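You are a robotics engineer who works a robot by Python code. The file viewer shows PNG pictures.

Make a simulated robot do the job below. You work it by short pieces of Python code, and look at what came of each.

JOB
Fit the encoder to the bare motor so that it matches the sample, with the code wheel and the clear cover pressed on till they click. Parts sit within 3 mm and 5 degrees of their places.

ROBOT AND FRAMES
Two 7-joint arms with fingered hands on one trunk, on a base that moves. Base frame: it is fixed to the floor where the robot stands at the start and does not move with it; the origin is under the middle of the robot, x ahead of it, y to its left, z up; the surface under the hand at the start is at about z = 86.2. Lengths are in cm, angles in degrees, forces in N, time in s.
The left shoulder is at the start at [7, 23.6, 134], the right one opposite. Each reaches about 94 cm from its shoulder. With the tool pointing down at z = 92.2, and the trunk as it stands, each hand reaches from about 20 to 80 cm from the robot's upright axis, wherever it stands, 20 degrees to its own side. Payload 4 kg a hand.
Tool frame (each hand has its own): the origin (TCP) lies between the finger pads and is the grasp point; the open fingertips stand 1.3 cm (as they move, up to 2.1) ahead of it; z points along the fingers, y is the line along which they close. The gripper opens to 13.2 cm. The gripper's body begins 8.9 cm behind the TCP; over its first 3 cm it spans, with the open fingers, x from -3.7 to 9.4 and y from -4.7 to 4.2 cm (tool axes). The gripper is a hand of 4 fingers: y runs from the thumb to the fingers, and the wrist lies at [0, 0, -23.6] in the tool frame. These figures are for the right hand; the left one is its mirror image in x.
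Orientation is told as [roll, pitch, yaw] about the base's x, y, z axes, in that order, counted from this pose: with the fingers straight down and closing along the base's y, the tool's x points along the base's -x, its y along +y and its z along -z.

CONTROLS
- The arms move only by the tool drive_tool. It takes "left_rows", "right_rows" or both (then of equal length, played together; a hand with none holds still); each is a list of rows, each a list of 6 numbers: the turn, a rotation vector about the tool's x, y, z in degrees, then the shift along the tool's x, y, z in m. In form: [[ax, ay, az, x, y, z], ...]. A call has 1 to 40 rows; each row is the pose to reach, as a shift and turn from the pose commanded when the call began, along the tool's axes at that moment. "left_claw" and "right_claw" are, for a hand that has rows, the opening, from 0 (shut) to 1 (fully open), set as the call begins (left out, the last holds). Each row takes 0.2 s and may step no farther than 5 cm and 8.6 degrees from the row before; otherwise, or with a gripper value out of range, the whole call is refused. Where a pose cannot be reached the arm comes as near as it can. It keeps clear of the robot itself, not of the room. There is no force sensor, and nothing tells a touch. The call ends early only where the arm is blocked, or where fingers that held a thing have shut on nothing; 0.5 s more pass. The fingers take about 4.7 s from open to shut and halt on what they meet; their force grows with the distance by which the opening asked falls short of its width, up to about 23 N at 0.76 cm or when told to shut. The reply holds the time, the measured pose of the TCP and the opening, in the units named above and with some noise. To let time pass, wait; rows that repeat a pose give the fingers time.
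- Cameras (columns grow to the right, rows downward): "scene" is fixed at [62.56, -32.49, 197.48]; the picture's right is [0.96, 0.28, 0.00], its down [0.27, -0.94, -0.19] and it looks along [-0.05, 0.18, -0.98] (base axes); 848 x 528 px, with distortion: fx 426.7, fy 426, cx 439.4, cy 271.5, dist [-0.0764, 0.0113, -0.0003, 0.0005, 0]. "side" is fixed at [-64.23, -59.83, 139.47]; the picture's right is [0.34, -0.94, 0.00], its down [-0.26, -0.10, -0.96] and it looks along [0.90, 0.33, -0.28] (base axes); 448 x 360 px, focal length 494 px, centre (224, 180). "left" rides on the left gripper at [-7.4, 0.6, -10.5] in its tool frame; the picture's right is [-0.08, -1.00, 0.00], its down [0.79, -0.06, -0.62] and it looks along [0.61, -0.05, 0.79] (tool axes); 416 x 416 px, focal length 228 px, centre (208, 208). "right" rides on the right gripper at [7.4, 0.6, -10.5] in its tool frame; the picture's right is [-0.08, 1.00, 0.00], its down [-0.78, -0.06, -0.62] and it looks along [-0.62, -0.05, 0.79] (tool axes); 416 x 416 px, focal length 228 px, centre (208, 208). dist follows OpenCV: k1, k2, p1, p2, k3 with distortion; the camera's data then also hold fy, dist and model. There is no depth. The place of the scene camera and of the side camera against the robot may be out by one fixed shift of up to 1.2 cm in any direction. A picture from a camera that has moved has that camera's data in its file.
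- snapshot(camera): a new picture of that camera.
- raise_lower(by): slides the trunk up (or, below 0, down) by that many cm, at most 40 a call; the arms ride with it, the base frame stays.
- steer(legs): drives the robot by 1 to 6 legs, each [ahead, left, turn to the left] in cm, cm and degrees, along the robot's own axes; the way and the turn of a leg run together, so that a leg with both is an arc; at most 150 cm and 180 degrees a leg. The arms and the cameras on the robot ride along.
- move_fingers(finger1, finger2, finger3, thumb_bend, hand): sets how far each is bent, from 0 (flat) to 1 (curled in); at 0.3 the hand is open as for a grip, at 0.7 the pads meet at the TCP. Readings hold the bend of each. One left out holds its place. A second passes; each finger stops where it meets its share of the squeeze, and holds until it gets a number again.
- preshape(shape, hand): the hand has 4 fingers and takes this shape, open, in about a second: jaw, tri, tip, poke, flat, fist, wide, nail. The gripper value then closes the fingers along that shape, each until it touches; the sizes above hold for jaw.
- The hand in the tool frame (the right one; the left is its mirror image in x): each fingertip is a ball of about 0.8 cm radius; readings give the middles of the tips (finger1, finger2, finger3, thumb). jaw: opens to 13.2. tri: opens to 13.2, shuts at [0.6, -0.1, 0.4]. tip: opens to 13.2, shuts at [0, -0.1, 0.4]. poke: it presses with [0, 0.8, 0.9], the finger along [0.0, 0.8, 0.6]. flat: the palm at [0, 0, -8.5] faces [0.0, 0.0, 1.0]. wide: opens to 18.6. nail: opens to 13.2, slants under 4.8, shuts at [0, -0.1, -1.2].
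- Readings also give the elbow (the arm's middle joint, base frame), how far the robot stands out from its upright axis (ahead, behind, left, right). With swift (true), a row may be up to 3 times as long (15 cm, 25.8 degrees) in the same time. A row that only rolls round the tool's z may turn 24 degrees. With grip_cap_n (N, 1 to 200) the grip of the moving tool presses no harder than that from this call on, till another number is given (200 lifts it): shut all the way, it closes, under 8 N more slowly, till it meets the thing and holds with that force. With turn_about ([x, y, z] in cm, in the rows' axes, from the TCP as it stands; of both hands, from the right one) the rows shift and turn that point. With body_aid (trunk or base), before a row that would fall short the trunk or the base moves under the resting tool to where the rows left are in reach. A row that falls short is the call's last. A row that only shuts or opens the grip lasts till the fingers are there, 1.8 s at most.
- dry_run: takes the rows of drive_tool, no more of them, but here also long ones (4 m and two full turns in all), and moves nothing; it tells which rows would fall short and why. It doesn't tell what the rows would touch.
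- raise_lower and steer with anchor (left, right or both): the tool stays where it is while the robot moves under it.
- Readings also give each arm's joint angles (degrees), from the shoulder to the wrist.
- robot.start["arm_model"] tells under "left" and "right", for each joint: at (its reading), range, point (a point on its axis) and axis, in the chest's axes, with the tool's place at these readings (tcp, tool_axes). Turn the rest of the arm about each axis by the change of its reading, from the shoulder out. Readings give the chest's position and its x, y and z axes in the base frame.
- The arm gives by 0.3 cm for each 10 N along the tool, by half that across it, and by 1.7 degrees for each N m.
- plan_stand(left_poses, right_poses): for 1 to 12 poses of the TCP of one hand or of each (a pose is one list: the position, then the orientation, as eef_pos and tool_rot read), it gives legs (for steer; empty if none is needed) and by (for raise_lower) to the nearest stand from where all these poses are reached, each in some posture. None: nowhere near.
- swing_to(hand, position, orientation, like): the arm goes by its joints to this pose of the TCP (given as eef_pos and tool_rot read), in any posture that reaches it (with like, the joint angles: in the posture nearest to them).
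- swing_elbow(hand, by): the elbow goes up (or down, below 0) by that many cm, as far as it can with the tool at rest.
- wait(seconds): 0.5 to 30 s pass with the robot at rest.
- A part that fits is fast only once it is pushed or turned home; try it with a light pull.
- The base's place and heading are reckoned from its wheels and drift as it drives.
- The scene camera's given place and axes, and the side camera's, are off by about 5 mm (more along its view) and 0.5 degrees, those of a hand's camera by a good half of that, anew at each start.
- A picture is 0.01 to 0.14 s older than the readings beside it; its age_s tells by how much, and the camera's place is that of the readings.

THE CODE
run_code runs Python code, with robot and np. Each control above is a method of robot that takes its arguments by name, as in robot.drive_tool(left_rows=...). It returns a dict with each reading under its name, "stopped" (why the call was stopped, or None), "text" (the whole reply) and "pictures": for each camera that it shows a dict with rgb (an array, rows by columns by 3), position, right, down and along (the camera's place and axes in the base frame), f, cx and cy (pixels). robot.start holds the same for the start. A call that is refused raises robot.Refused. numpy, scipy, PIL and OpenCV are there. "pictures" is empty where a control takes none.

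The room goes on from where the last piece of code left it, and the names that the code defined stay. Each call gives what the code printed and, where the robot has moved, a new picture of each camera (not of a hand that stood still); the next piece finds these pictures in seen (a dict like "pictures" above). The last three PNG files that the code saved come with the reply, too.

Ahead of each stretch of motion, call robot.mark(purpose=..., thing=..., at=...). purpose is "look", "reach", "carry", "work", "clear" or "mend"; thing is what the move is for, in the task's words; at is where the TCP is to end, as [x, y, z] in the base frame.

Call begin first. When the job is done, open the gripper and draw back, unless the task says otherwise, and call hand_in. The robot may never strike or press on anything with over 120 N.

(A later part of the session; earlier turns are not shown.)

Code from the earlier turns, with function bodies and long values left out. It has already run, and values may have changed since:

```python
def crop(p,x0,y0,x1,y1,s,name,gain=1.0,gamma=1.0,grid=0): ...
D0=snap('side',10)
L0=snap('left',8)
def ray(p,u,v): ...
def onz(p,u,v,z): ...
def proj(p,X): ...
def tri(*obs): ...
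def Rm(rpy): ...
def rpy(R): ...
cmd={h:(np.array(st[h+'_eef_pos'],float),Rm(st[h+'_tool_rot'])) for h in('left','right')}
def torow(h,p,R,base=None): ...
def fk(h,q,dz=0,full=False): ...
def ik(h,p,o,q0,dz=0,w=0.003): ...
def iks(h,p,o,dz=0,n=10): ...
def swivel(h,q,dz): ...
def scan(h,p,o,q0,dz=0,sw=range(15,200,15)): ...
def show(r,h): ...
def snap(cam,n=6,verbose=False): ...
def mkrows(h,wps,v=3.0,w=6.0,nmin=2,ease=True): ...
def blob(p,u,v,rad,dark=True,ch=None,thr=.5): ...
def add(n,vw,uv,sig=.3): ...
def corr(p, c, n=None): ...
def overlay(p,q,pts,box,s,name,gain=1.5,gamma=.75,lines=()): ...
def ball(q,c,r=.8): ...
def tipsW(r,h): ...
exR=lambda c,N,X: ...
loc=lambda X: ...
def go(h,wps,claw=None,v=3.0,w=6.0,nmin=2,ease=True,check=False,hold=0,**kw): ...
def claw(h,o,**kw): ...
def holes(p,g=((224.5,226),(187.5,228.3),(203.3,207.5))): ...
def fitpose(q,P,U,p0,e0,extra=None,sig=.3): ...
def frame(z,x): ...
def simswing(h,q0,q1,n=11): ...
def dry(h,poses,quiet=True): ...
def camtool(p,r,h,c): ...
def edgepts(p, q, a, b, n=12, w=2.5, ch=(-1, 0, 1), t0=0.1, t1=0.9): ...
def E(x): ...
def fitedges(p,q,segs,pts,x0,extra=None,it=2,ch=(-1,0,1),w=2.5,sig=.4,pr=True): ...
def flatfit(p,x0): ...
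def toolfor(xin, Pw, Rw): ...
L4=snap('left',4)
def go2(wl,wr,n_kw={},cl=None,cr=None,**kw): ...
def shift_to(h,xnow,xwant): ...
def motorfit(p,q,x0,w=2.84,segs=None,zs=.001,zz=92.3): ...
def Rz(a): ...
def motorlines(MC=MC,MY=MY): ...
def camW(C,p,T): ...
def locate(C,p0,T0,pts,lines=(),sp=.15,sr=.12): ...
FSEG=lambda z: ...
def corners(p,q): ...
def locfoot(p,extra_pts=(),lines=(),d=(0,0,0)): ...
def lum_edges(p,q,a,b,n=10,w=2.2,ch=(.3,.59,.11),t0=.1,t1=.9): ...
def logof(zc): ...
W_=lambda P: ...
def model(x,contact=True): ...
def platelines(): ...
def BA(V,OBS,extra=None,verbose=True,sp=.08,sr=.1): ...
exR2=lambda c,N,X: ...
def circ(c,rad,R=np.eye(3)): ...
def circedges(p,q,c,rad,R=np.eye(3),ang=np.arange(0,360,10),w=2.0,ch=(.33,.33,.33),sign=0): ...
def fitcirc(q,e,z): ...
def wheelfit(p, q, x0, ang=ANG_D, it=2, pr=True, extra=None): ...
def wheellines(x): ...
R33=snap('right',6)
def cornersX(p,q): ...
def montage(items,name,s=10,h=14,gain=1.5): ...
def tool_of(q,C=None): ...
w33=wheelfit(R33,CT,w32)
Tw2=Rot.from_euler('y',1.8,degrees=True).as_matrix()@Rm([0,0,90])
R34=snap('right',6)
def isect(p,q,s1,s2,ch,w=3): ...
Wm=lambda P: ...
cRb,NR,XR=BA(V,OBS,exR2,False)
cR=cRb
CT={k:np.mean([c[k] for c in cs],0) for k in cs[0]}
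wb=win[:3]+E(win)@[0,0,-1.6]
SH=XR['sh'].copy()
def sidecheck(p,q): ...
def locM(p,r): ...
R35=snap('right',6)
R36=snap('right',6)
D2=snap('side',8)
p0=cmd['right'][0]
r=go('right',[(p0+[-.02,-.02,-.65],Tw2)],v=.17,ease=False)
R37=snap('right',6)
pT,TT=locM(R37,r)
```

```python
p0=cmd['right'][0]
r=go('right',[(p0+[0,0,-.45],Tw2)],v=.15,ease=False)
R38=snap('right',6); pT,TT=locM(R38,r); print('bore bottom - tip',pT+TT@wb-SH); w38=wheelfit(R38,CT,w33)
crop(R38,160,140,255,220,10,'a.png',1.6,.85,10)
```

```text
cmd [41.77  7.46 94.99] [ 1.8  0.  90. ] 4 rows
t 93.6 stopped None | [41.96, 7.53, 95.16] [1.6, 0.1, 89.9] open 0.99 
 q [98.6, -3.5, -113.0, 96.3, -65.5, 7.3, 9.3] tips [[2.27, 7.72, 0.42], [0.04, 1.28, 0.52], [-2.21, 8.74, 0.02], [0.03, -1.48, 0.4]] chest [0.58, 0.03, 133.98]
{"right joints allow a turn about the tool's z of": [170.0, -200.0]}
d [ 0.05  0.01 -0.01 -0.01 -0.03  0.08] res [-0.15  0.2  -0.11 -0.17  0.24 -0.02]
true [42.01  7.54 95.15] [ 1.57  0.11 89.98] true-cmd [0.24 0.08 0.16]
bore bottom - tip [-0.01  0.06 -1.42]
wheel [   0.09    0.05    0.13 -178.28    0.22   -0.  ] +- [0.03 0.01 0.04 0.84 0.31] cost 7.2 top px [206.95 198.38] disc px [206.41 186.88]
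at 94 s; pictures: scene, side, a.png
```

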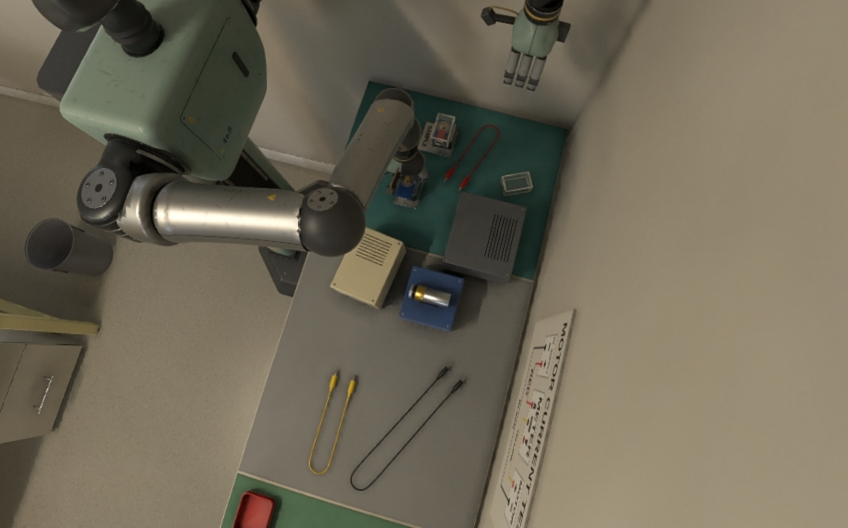

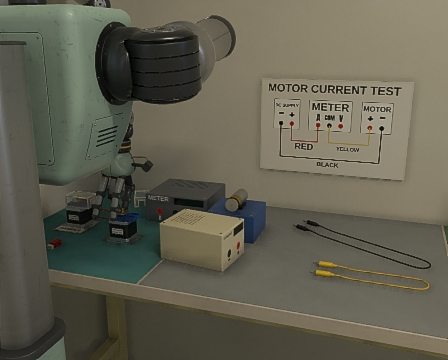

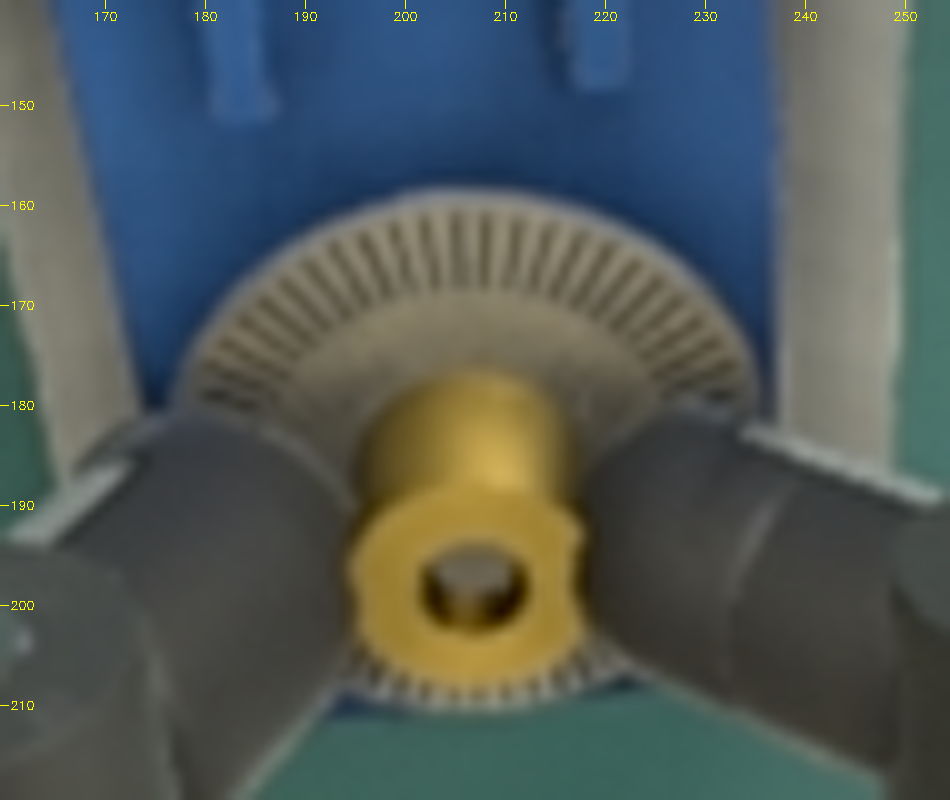

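```python
p0=cmd['right'][0]
r=go('right',[(p0+[0,-.03,-.4],Tw2)],claw=0,v=.1,ease=False,grip_cap_n=14)
R39=snap('right',6); pT,TT=locM(R39,r); print('bore bottom - tip',pT+TT@wb-SH); w39=wheelfit(R39,CT,w33)
crop(R39,160,140,255,220,10,'a.png',1.6,.85,10)
```

```text
cmd [41.77  7.43 94.59] [ 1.8  0.  90. ] 5 rows
t 94.6 stopped None | [42.01, 7.53, 95.11] [1.5, 0.0, 90.0] open 1.1 
 q [98.5, -3.5, -113.1, 96.1, -65.5, 7.3, 9.2] tips [[2.27, 7.72, 0.42], [-0.05, 1.29, 0.37], [-2.31, 7.94, 0.32], [0.03, -1.48, 0.4]] chest [0.48, 0.11, 134.02]
{"right joints allow a turn about the tool's z of": [170.0, -200.0]}
d [ 0.05 -0.02 -0.08 -0.06  0.    0.01] res [-0.23  0.17  0.16 -0.06 -0.03 -0.3 ]
true [42.06  7.51 95.03] [ 1.5   0.06 90.01] true-cmd [0.29 0.08 0.44]
bore bottom - tip [ 0.04  0.04 -1.54]
wheel [   0.1     0.09    0.06 -178.41    0.06   -0.  ] +- [0.03 0.01 0.04 0.98 0.4 ] cost 9.0 top px [207.61 198.88] disc px [207.07 187.33]
at 95 s; pictures: scene, side, a.png
```

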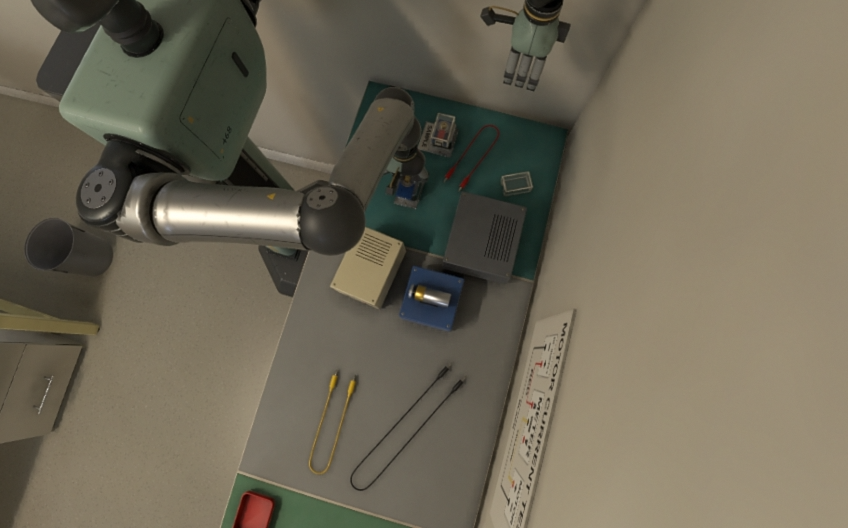

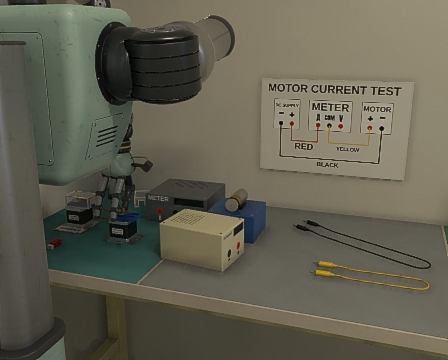

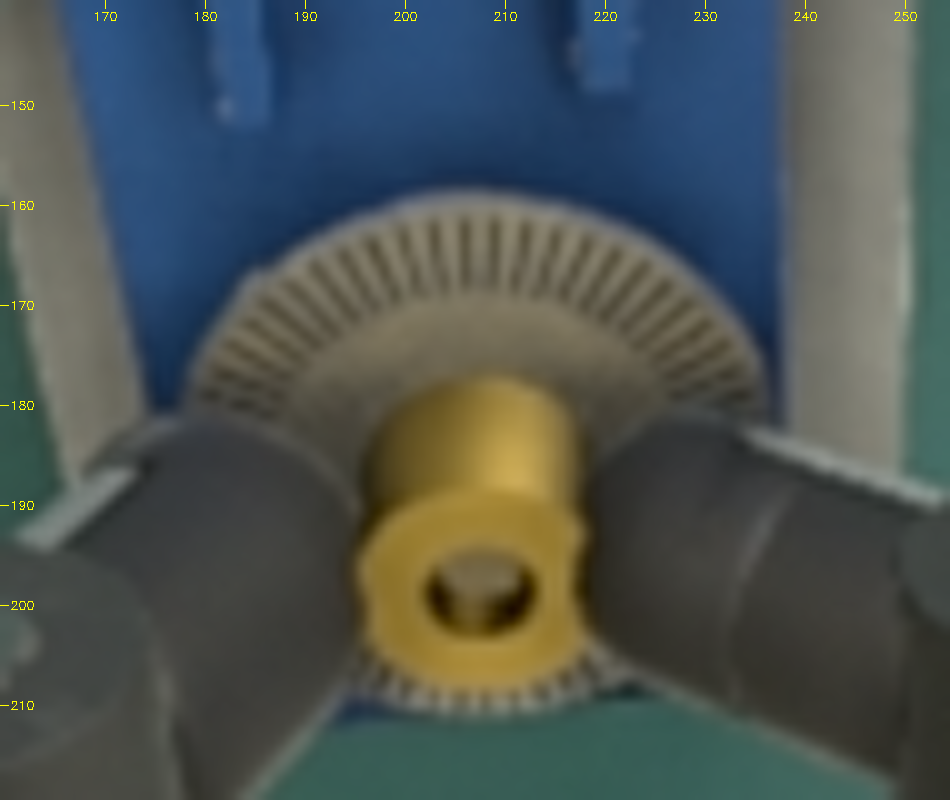

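```python
p0=cmd['right'][0]
r=go('right',[([p0[0],p0[1]+.02,95.6],Tw2)],claw=0,v=.15,ease=False,grip_cap_n=2.5)
R40=snap('right',6); pT,TT=locM(R40,r); print('bore bottom - tip',pT+TT@wb-SH); print(blob(R40,207.2,197,14,False,[1,0,-1]),blob(R37,207.2,197,14,False,[1,0,-1]))
crop(R40,160,140,255,220,10,'a.png',1.6,.85,10)
```

```text
cmd [41.77  7.45 95.6 ] [ 1.8  0.  90. ] 7 rows
t 96.4 stopped None | [41.92, 7.44, 95.48] [1.8, 0.2, 90.1] open 0.92 
 q [98.9, -3.3, -112.7, 96.7, -66.0, 7.6, 9.5] tips [[2.28, 9.25, -0.33], [0.01, 1.25, 0.52], [-2.35, 9.13, -0.43], [0.03, -1.48, 0.4]] chest [0.48, 0.02, 133.89]
{"right joints allow a turn about the tool's z of": [170.0, -200.0]}
d [ 0.05 -0.05 -0.07 -0.06  0.   -0.  ] res [-0.27  0.11  0.2  -0.05 -0.05 -0.29]
true [41.97  7.39 95.41] [ 1.8   0.26 90.1 ] true-cmd [ 0.2  -0.06 -0.19]
bore bottom - tip [-0.06 -0.09 -1.17]
(np.float64(206.82), np.float64(193.25)) (np.float64(207.07), np.float64(194.38))
at 96 s; pictures: scene, right, side, a.png
```

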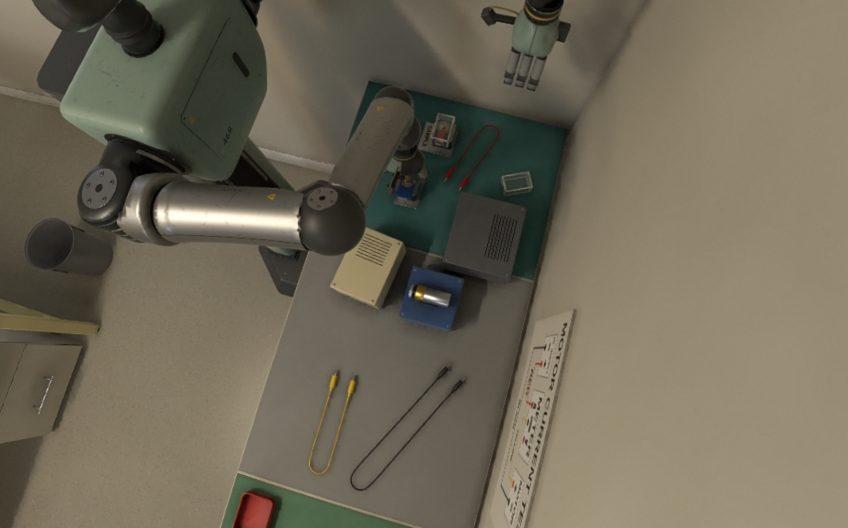

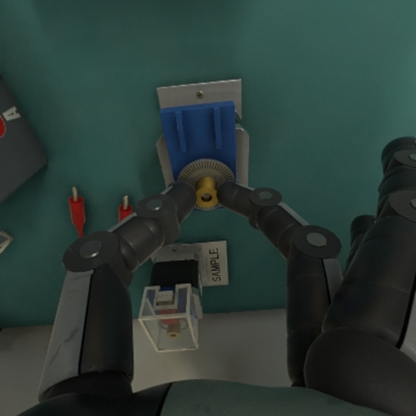

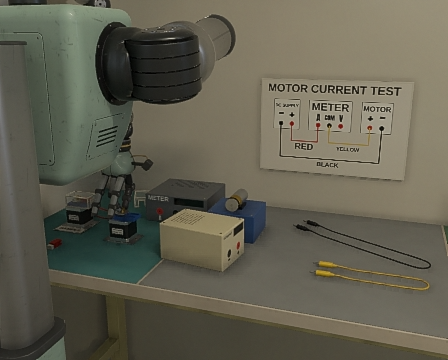

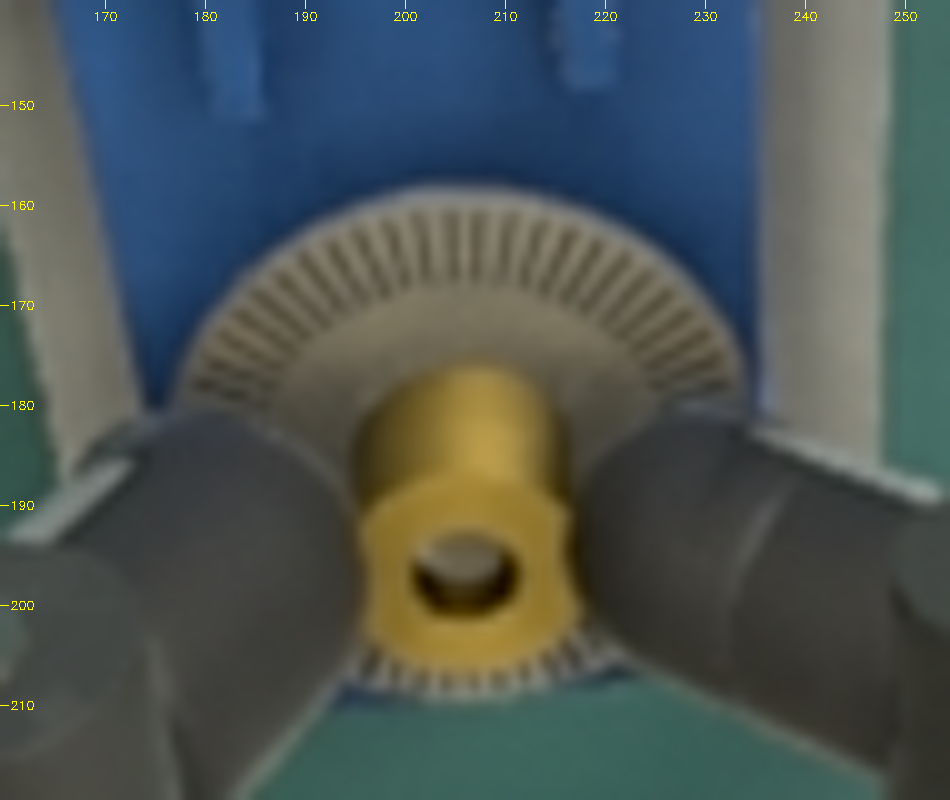

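```python
dry('right',[([41,9,99],[0,0,85]),([32,21.5,96],[0,0,0]),([31.8,21.7,87.6],[0,0,0]),([32,21.5,98],[0,0,0]),([42,3.7,98],[0,0,90]),([42,3.7,94.5],[0,0,90])])
scan('right',[31.8,21.7,87.7],[0,0,0],[99,-20,-112,85,-66,7,125],0,range(30,90,10))
print(tri((corr(L0,np.zeros(6)),212.6,211.3),(corr(L4,np.zeros(6)),213.8,239.7)))
crop(R33,265,245,295,275,25,'a.png',1.6,.85,5)
crop(L4,195,228,225,258,25,'b.png',1.3,.85,5)
crop(D0,43,232,67,254,35,'c.png',1.3,.85,5)
```

```text
right [42.   3.7 94.5] right hand would fall short: row 2, 3, 4 (row 2: joint 2, 5 at its end (1 is at the shoulder); short by 0.7 cm and 3.0 degrees; another posture of the arm reaches the last pose; with body_aid the robo
right [31.8, 21.7, 87.7] [0, 0, 0] 0
    30 [ 106.  -40. -133.   82.  -38.   18.  126.] el [ 32.   1. 139.] m -17.0 0.0
    40 [  99.  -36. -128.   80.  -48.   14.  119.] el [ 34.  -1. 136.] m -13.0 0.0
    50 [  92.  -32. -122.   78.  -58.    8.  112.] el [ 35.  -3. 133.] m -9.0 0.0
    60 [  85.  -30. -116.   76.  -66.    2.  107.] el [ 36.  -4. 130.] m -7.0 0.0
    70 [  79.  -27. -109.   73.  -74.   -6.  102.] el [ 36.  -5. 127.] m -4.0 0.0
    80 [  72.  -26. -103.   71.  -80.  -14.   98.] el [ 35.  -6. 124.] m -3.0 0.0
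(array([32.21, 20.78, 86.92]), array([0.12, 0.12]))
at 96 s; pictures: scene, side, a.png, b.png, c.png
```

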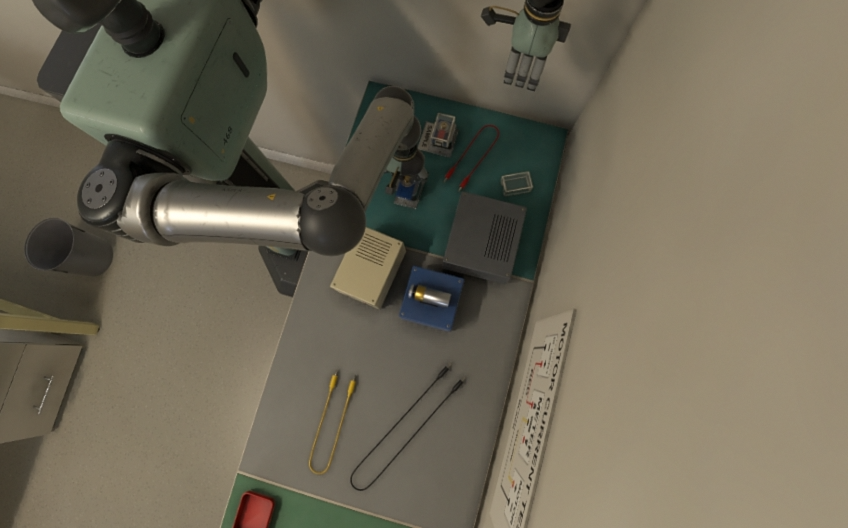

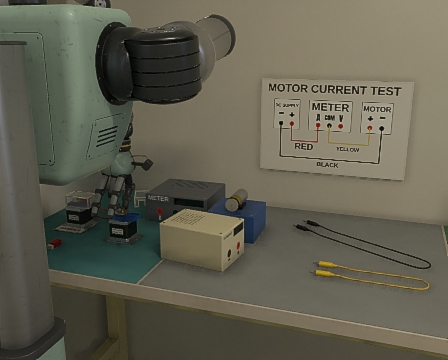

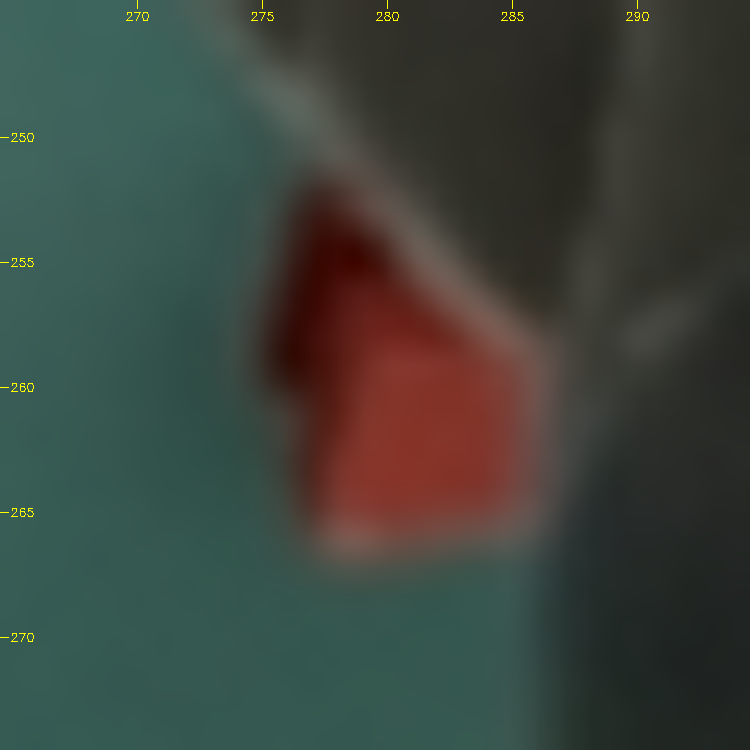

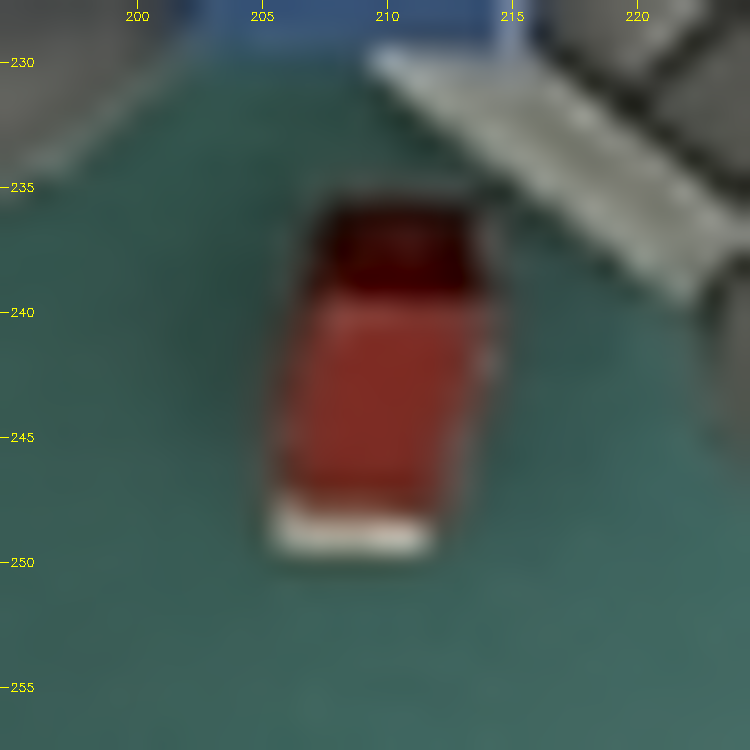

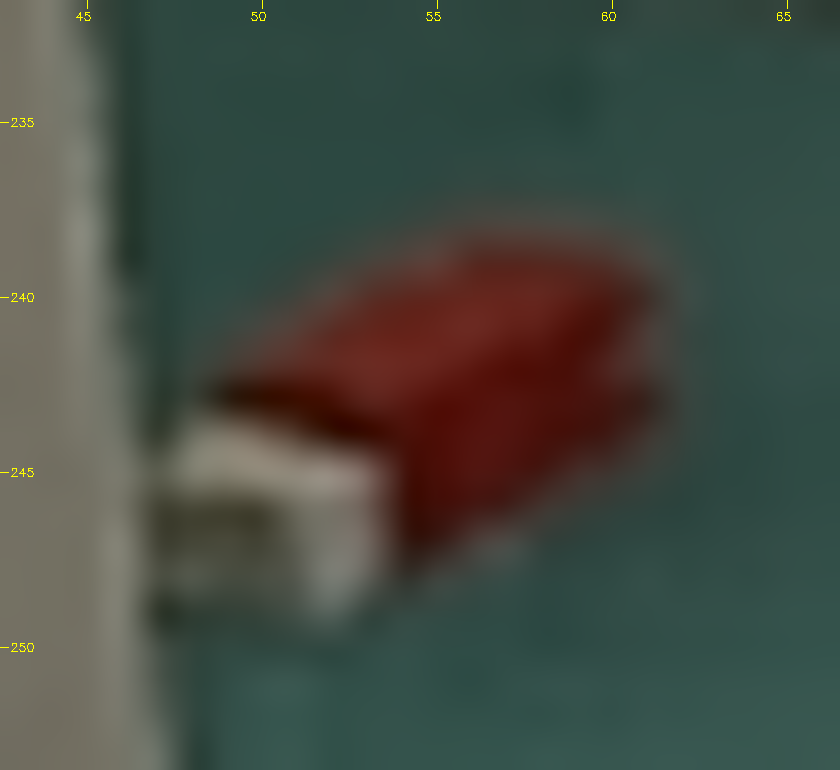

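```python
def Rl(yaw,roll=0,pitch=0): return Rm([roll,pitch,yaw])
for roll,pitch in ((3,0),(3,6),(3,10),(5,8),(3,14)):
    T=Rl(0,roll,pitch); print(roll,pitch,'wrist offset',-23.6*T[:,2])
    dry('right',[([41,9,99],[0,0,85]),([32,20.5,95],T),([31.5,21.7,87.6],T),([32,21,96],T),([42,3.7,98],Rl(90,roll,pitch)),([42,3.7,94.5],Rl(90,roll,pitch))])
```

```text
3 0 wrist offset [-0.   -1.24 23.57]
right [42.   3.7 94.5] every row is in reach
3 6 wrist offset [ 2.46 -1.24 23.44]
right [42.   3.7 94.5] every row is in reach
3 10 wrist offset [ 4.09 -1.24 23.21]
right [42.   3.7 94.5] every row is in reach
5 8 wrist offset [ 3.27 -2.06 23.28]
right [42.   3.7 94.5] every row is in reach
3 14 wrist offset [ 5.7  -1.24 22.87]
right [42.   3.7 94.5] every row is in reach
at 96 s; pictures: scene, side
```

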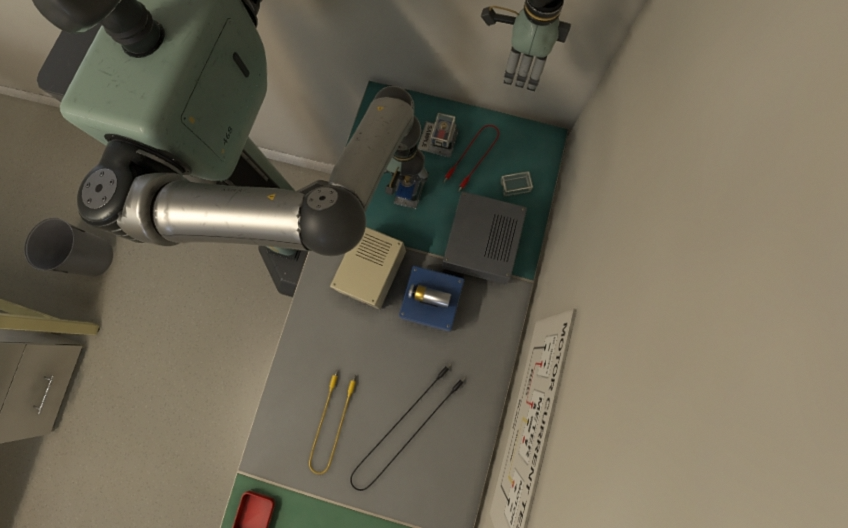

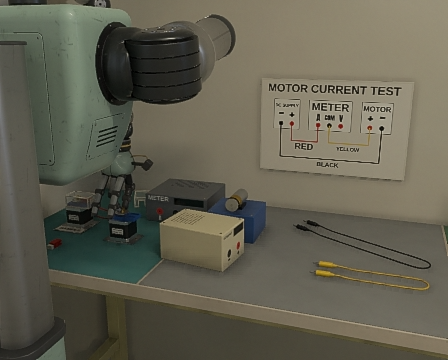

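```python
robot.mark(purpose='clear',thing='code wheel',at=[41.7,7.5,98.5])
r=go('right',[([41.77,7.45,95.65],Tw2),([41.7,7.5,98.3],Tw2)],claw=3.4,v=.7,ease=True)
R41=snap('right',6); r41=r
robot.mark(purpose='reach',thing='red encoder reader',at=[31.5,21.7,87.7])
Tm=Rl(0,3,5)
r=go('right',[([38,13,98.5],Rl(55,2,2)),([31.8,21.4,92.5],Tm)],v=2.5,w=7,check=True)
R42=snap('right',6); r42=r
u=proj(corr(R42,cR),[31.5,21.6,87])[0].astype(int)
crop(R42,u[0]-40,u[1]-40,u[0]+40,u[1]+40,12,'a.png',1.6,.85,5)
crop(R41,150,70,260,200,8,'b.png',1.6,.85,10)
```

```text
cmd [41.7  7.5 98.3] [ 1.8  0.  90. ] 6 rows
t 98.1 stopped None | [41.86, 7.52, 98.17] [1.8, 0.2, 90.1] open 3.32 
 q [101.3, -2.5, -110.2, 98.3, -67.9, 9.8, 10.3] tips [[2.23, 10.06, -0.98], [0.01, 2.5, 0.5], [-2.37, 10.13, -1.26], [0.01, -2.62, 0.44]] chest [0.48, 0.04, 133.89]
{"right joints allow a turn about the tool's z of": [160.0, -200.0]}
cmd [31.8 21.4 92.5] [3. 5. 0.] 15 rows
t 101.5 stopped None | [31.93, 21.36, 92.34] [2.7, 5.1, -0.2] open 3.32 
 q [86.1, -22.9, -105.9, 81.0, -71.4, 2.6, 104.6] tips [[2.29, 10.09, -1.04], [0.01, 2.5, 0.5], [-2.37, 10.13, -1.26], [0.01, -2.62, 0.44]] chest [0.55, 0.14, 133.96]
{"right joints allow a turn about the tool's z of": [70.0, -280.0]}
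at 102 s; pictures: scene, right, side, a.png, b.png
```

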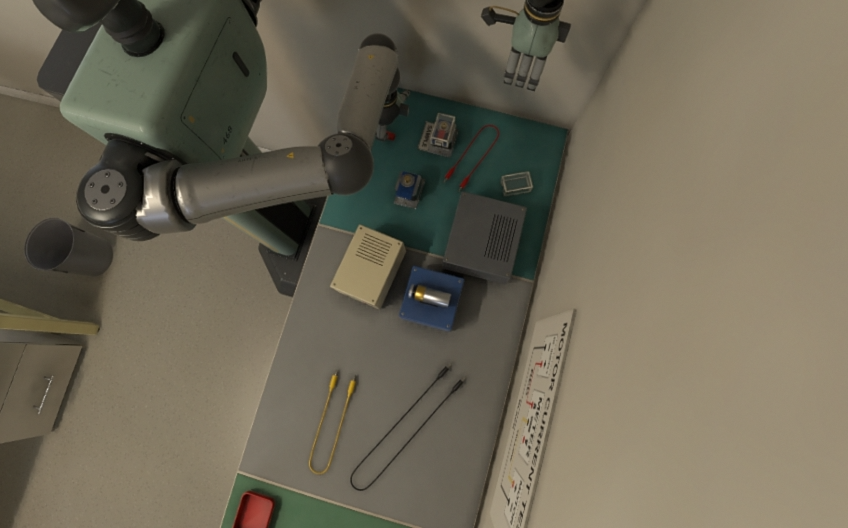

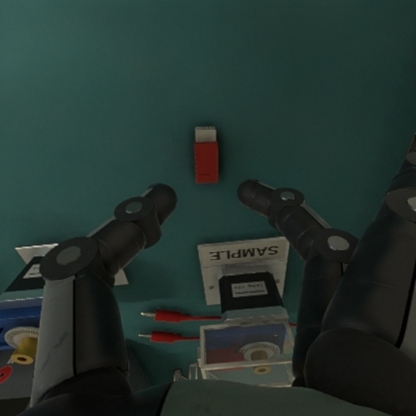

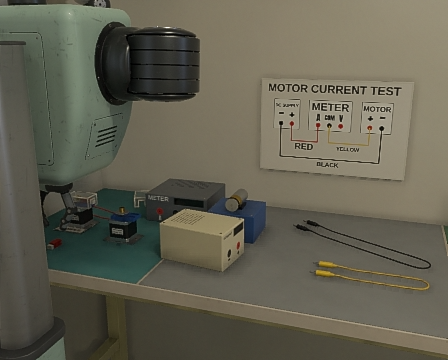

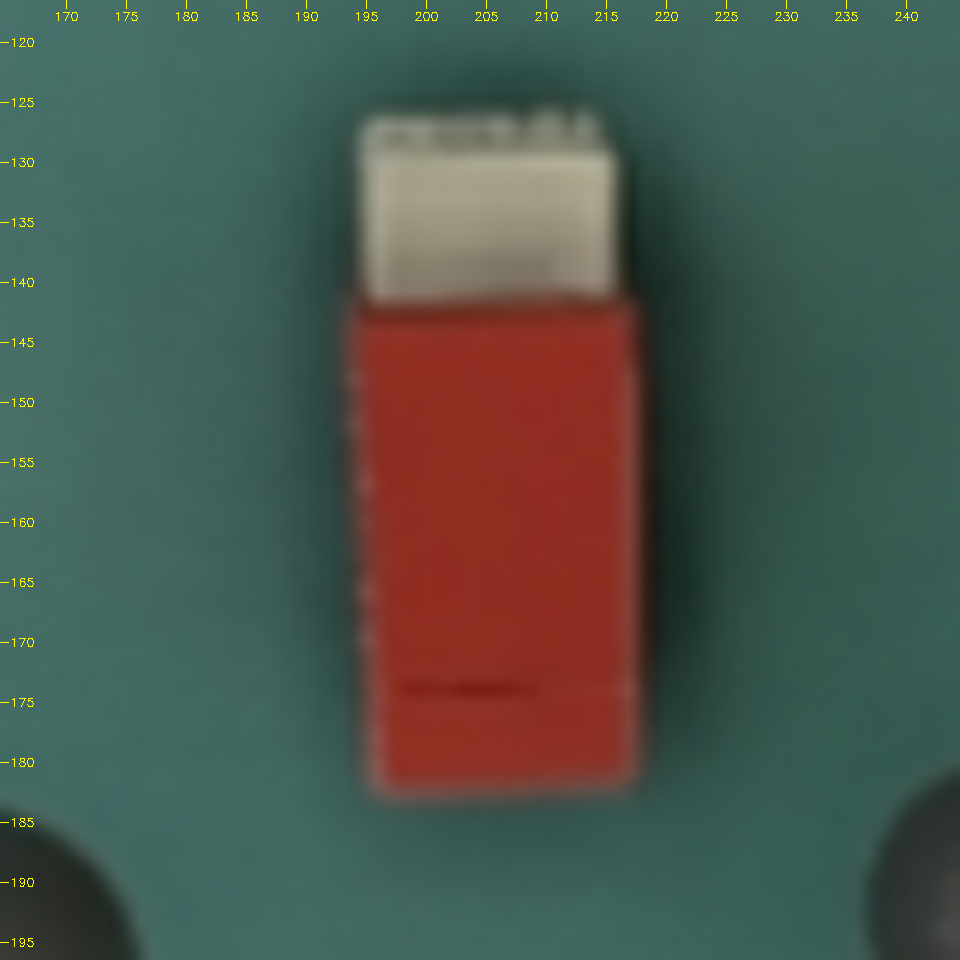

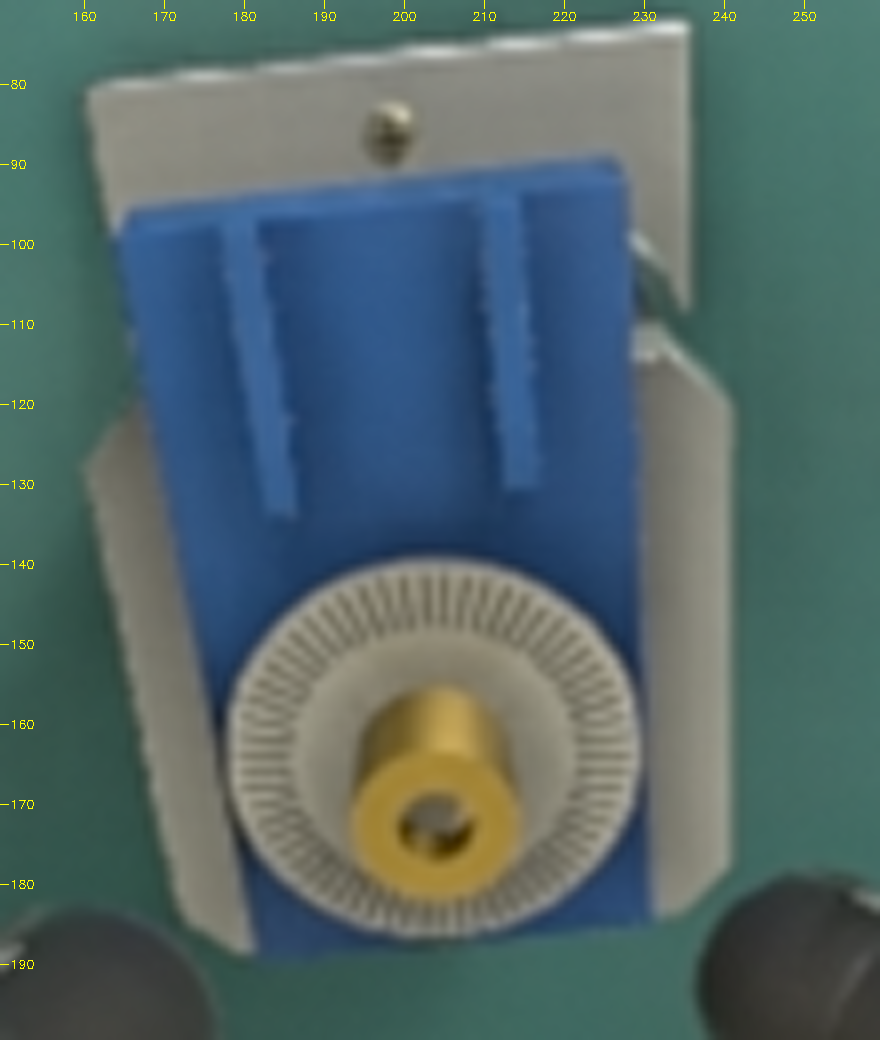

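```python
q42=corr(R42,cR); q33=corr(R33,cR,NR['M33'])
print('front top corners',tri((q42,217.2,182.2),(q33,276.8,267)),tri((q42,195.7,182.7),(q33,279.3,259)))
for z in (87.55,):
    Cm=np.array([onz(q42,*u,z) for u in [(193.8,143.6),(217.3,143),(217.2,182.2),(195.7,182.7)]]); print(Cm,Cm.mean(0)); d=Cm[2]+Cm[3]-Cm[0]-Cm[1]; print('yaw',np.degrees(np.arctan2(d[1],d[0])))
    print('conn',[onz(q42,*u,z-.35) for u in [(194.7,129.7),(215.7,129.2),(195,141.7)]],'slot root',onz(q42,205,174,z))
pT,TT=locM(R41,r41); q41=camW(CT,pT,TT)
print('my hub top',tri((q41,203.9,172.6),(q42,21,359)),'sample hub',tri((corr(R34,cR,NR['M34']),174.8,319.3),(q42,262,369.5)))
crop(R42,190,305,305,390,10,'a.png',2,.85,5)
crop(R42,0,295,60,380,12,'b.png',2,.85,5)
```

```text
front top corners (array([33.3 , 22.34, 87.69]), array([0.08, 0.08])) (array([33.16, 20.7 , 87.65]), array([0.04, 0.04]))
[[30.18 20.87 87.55]
 [30.29 22.49 87.55]
 [33.29 22.3  87.55]
 [33.17 20.67 87.55]] [31.73 21.58 87.55]
yaw -3.674707910582017
conn [array([29.35, 21.03, 87.2 ]), array([29.45, 22.45, 87.2 ]), array([30.17, 20.96, 87.2 ])] slot root [32.52 21.44 87.55]
d [ 0.07 -0.05 -0.06 -0.13 -0.04  0.01] res [-0.09  0.05  0.32  0.08  0.02 -0.76 -0.37  0.25]
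true [41.93  7.47 98.11] [ 1.76  0.33 90.11] true-cmd [ 10.13 -13.93   5.61]
my hub top (array([41.98,  7.4 , 94.95]), array([0.03, 0.03])) sample hub (array([46.8 , 24.61, 94.91]), array([0.01, 0.01]))
at 102 s; pictures: a.png, b.png
```

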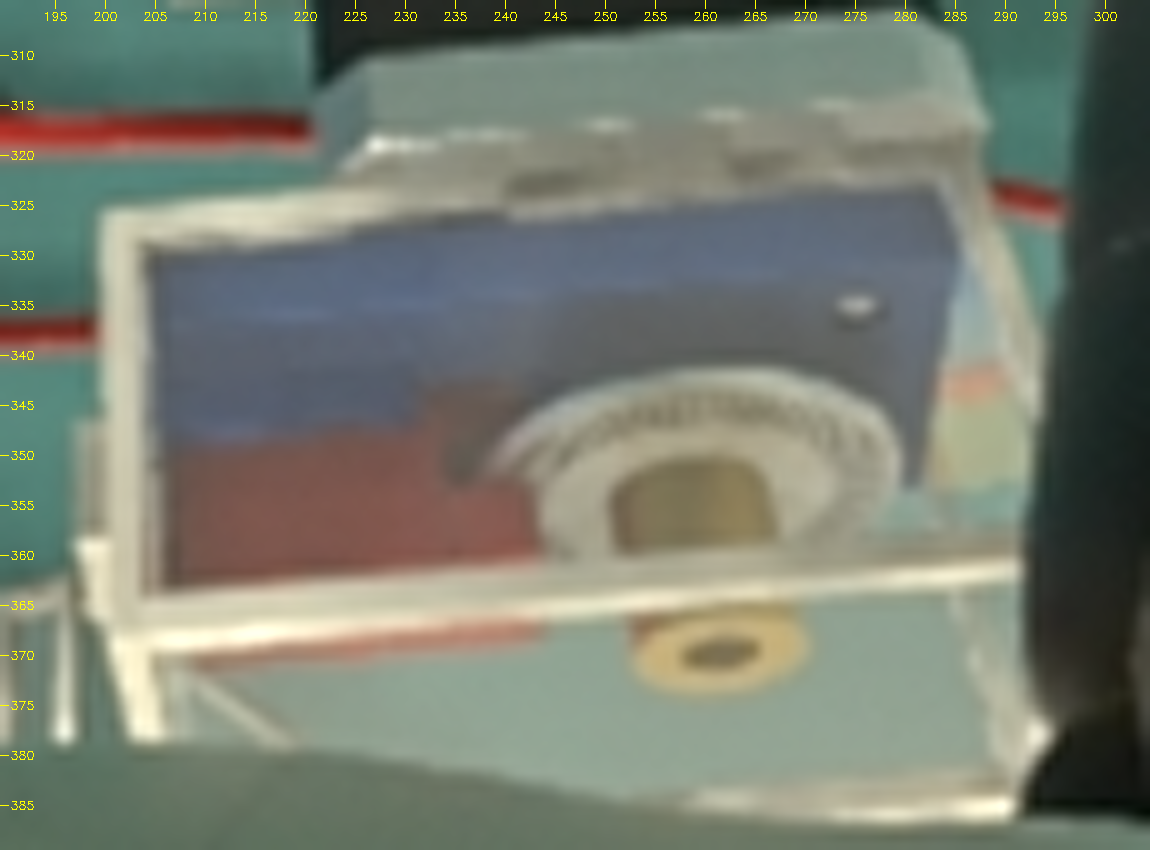

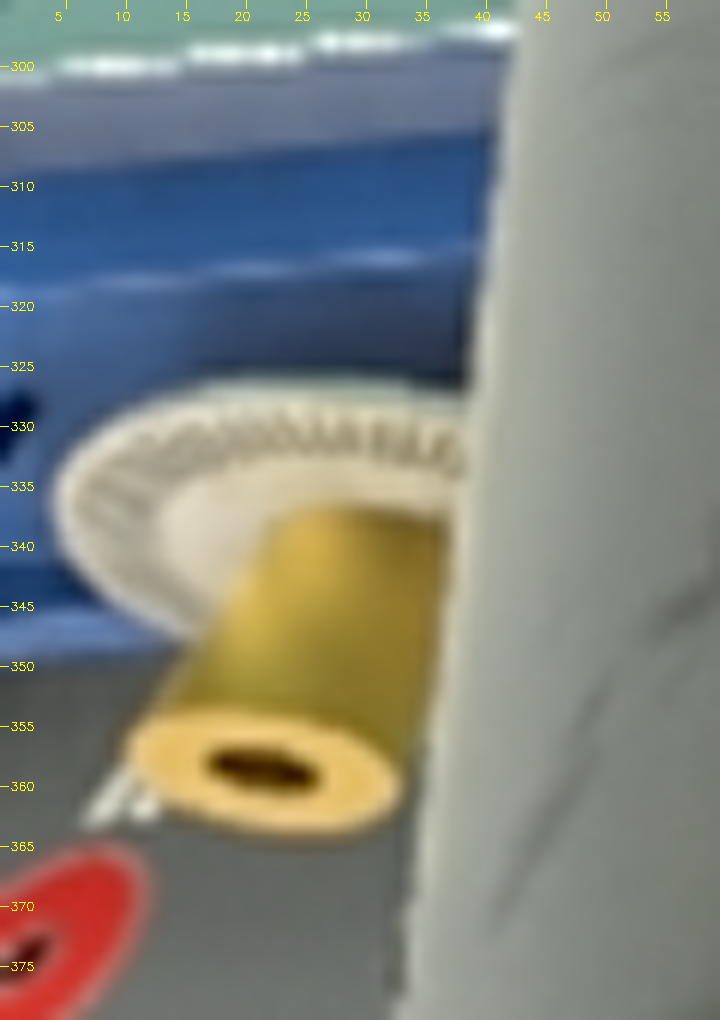

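```python
XR['shub2']=np.array([46.8,24.61,94.91])
Tm=Rl(-3.5,2.6,5); off=np.array(r42['right_eef_pos'])-cmd['right'][0]
pg=np.array([31.2,21.61,87.3])-Tm@[0,0,.45]-off*[1,1,.6]
r=go('right',[(pg+[0,0,2],Tm),(pg,Tm)],claw=2.7,v=1.1,check=True)
R43=snap('right',6); r43=r; q43=corr(R43,cR)
overlay(R43,q43,tipsW(r,'right'),(160,145,255,235),11,'a.png',1.8,.85,[np.r_[Cm,Cm[:1]]])
```

```text
cmd [31.11 21.63 87.84] [ 2.6  5.  -3.5] 7 rows
t 103.2 stopped None | [31.27, 21.62, 87.73] [2.5, 4.7, -3.5] open 2.63 
 q [78.1, -23.6, -107.5, 76.4, -71.5, -3.9, 103.8] tips [[2.27, 10.18, -1.16], [-0.02, 2.05, 0.53], [-2.25, 10.29, -1.24], [-0.04, -2.34, 0.27]] chest [0.53, 0.09, 133.97]
{"right joints allow a turn about the tool's z of": [70.0, -270.0]}
at 103 s; pictures: scene, right, side, a.png
```

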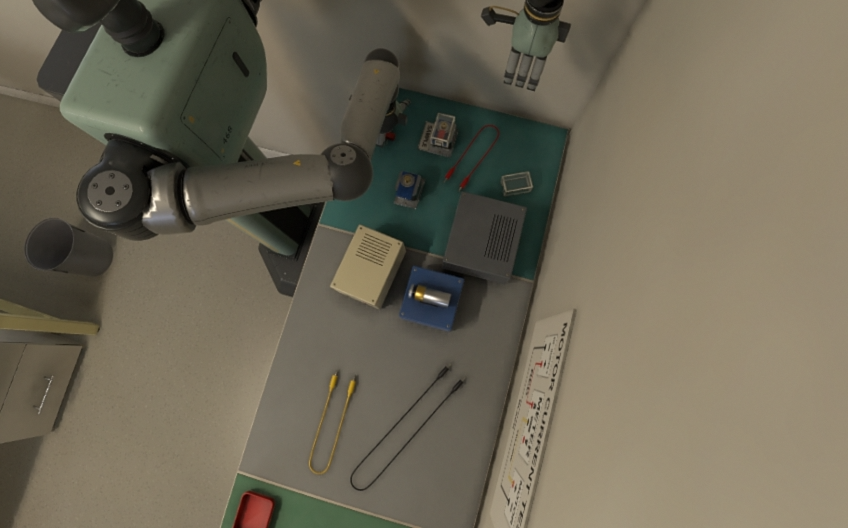

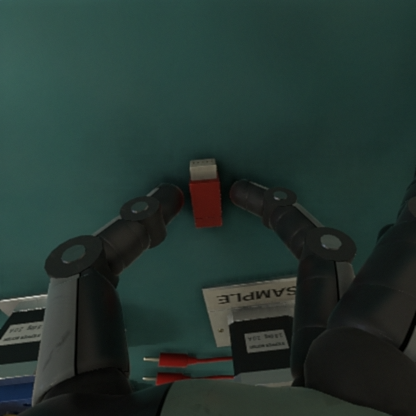

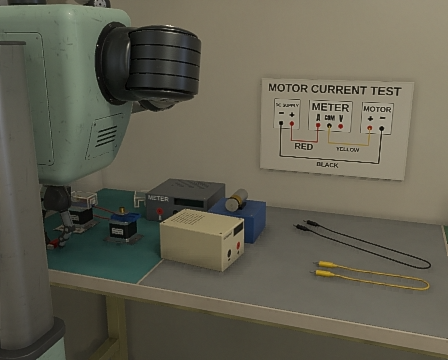

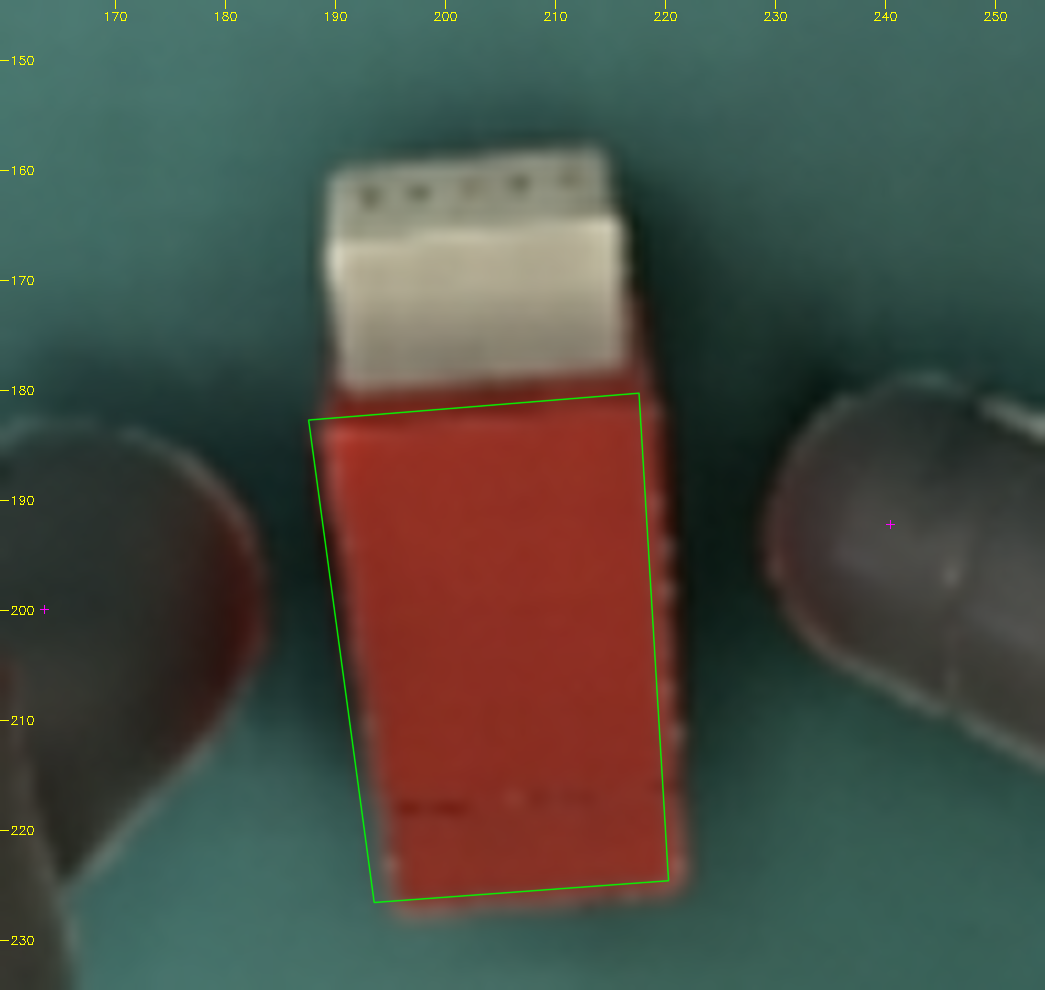

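```python
for a,b in zip([(193.8,143.6),(217.3,143),(217.2,182.2),(195.7,182.7),(194.7,129.7),(215.7,129.2)],[(188.8,183.3),(219.2,180.8),(221.7,225.8),(195,227.8),(189.2,166.3),(215.9,164.2)]): print(tri((q42,*a),(q43,*b)))
r=claw('right',0,grip_cap_n=7)
R44=snap('right',4)
robot.mark(purpose='carry',thing='red encoder reader',at=[42,3.3,94.8])
r=go('right',[(pg+[0,0,1.3],Tm)],v=.45,ease=False,hold=2)
R45=snap('right',6)
crop(R44,160,145,255,235,11,'a.png',1.8,.85,10); crop(R45,160,145,255,235,11,'b.png',1.8,.85,10)
```

```text
(array([30.17, 20.91, 87.64]), array([0.04, 0.04]))
(array([30.26, 22.52, 87.7 ]), array([0.04, 0.04]))
(array([33.13, 22.33, 87.87]), array([0.04, 0.04]))
(array([33.04, 20.74, 87.83]), array([0.05, 0.05]))
(array([29.33, 21.07, 87.38]), array([0.04, 0.04]))
(array([29.38, 22.47, 87.52]), array([0.04, 0.04]))
t 104.7 stopped None | [31.32, 21.61, 87.73] [2.3, 4.6, -3.6] open 1.15 
 q [78.1, -23.7, -107.5, 76.2, -71.7, -3.8, 103.8] tips [[2.25, 9.32, -0.49], [0.08, 1.21, 0.54], [-2.32, 9.45, -0.52], [0.06, -1.85, 0.25]] chest [0.54, 0.09, 133.95]
{"right joints allow a turn about the tool's z of": [70.0, -270.0]}
cmd [31.11 21.63 89.14] [ 2.6  5.  -3.5] 5 rows
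t 105.9 stopped None | [31.27, 21.71, 89.09] [2.6, 4.8, -3.4] open 1.15 
 q [79.2, -23.2, -106.0, 77.9, -72.7, -3.6, 104.8] tips [[2.33, 7.79, 0.33], [0.08, 1.21, 0.54], [-2.23, 7.81, 0.38], [0.06, -1.85, 0.25]] chest [0.56, 0.13, 133.96]
{"right joints allow a turn about the tool's z of": [70.0, -270.0]}
at 106 s; pictures: scene, right, side, a.png, b.png
```

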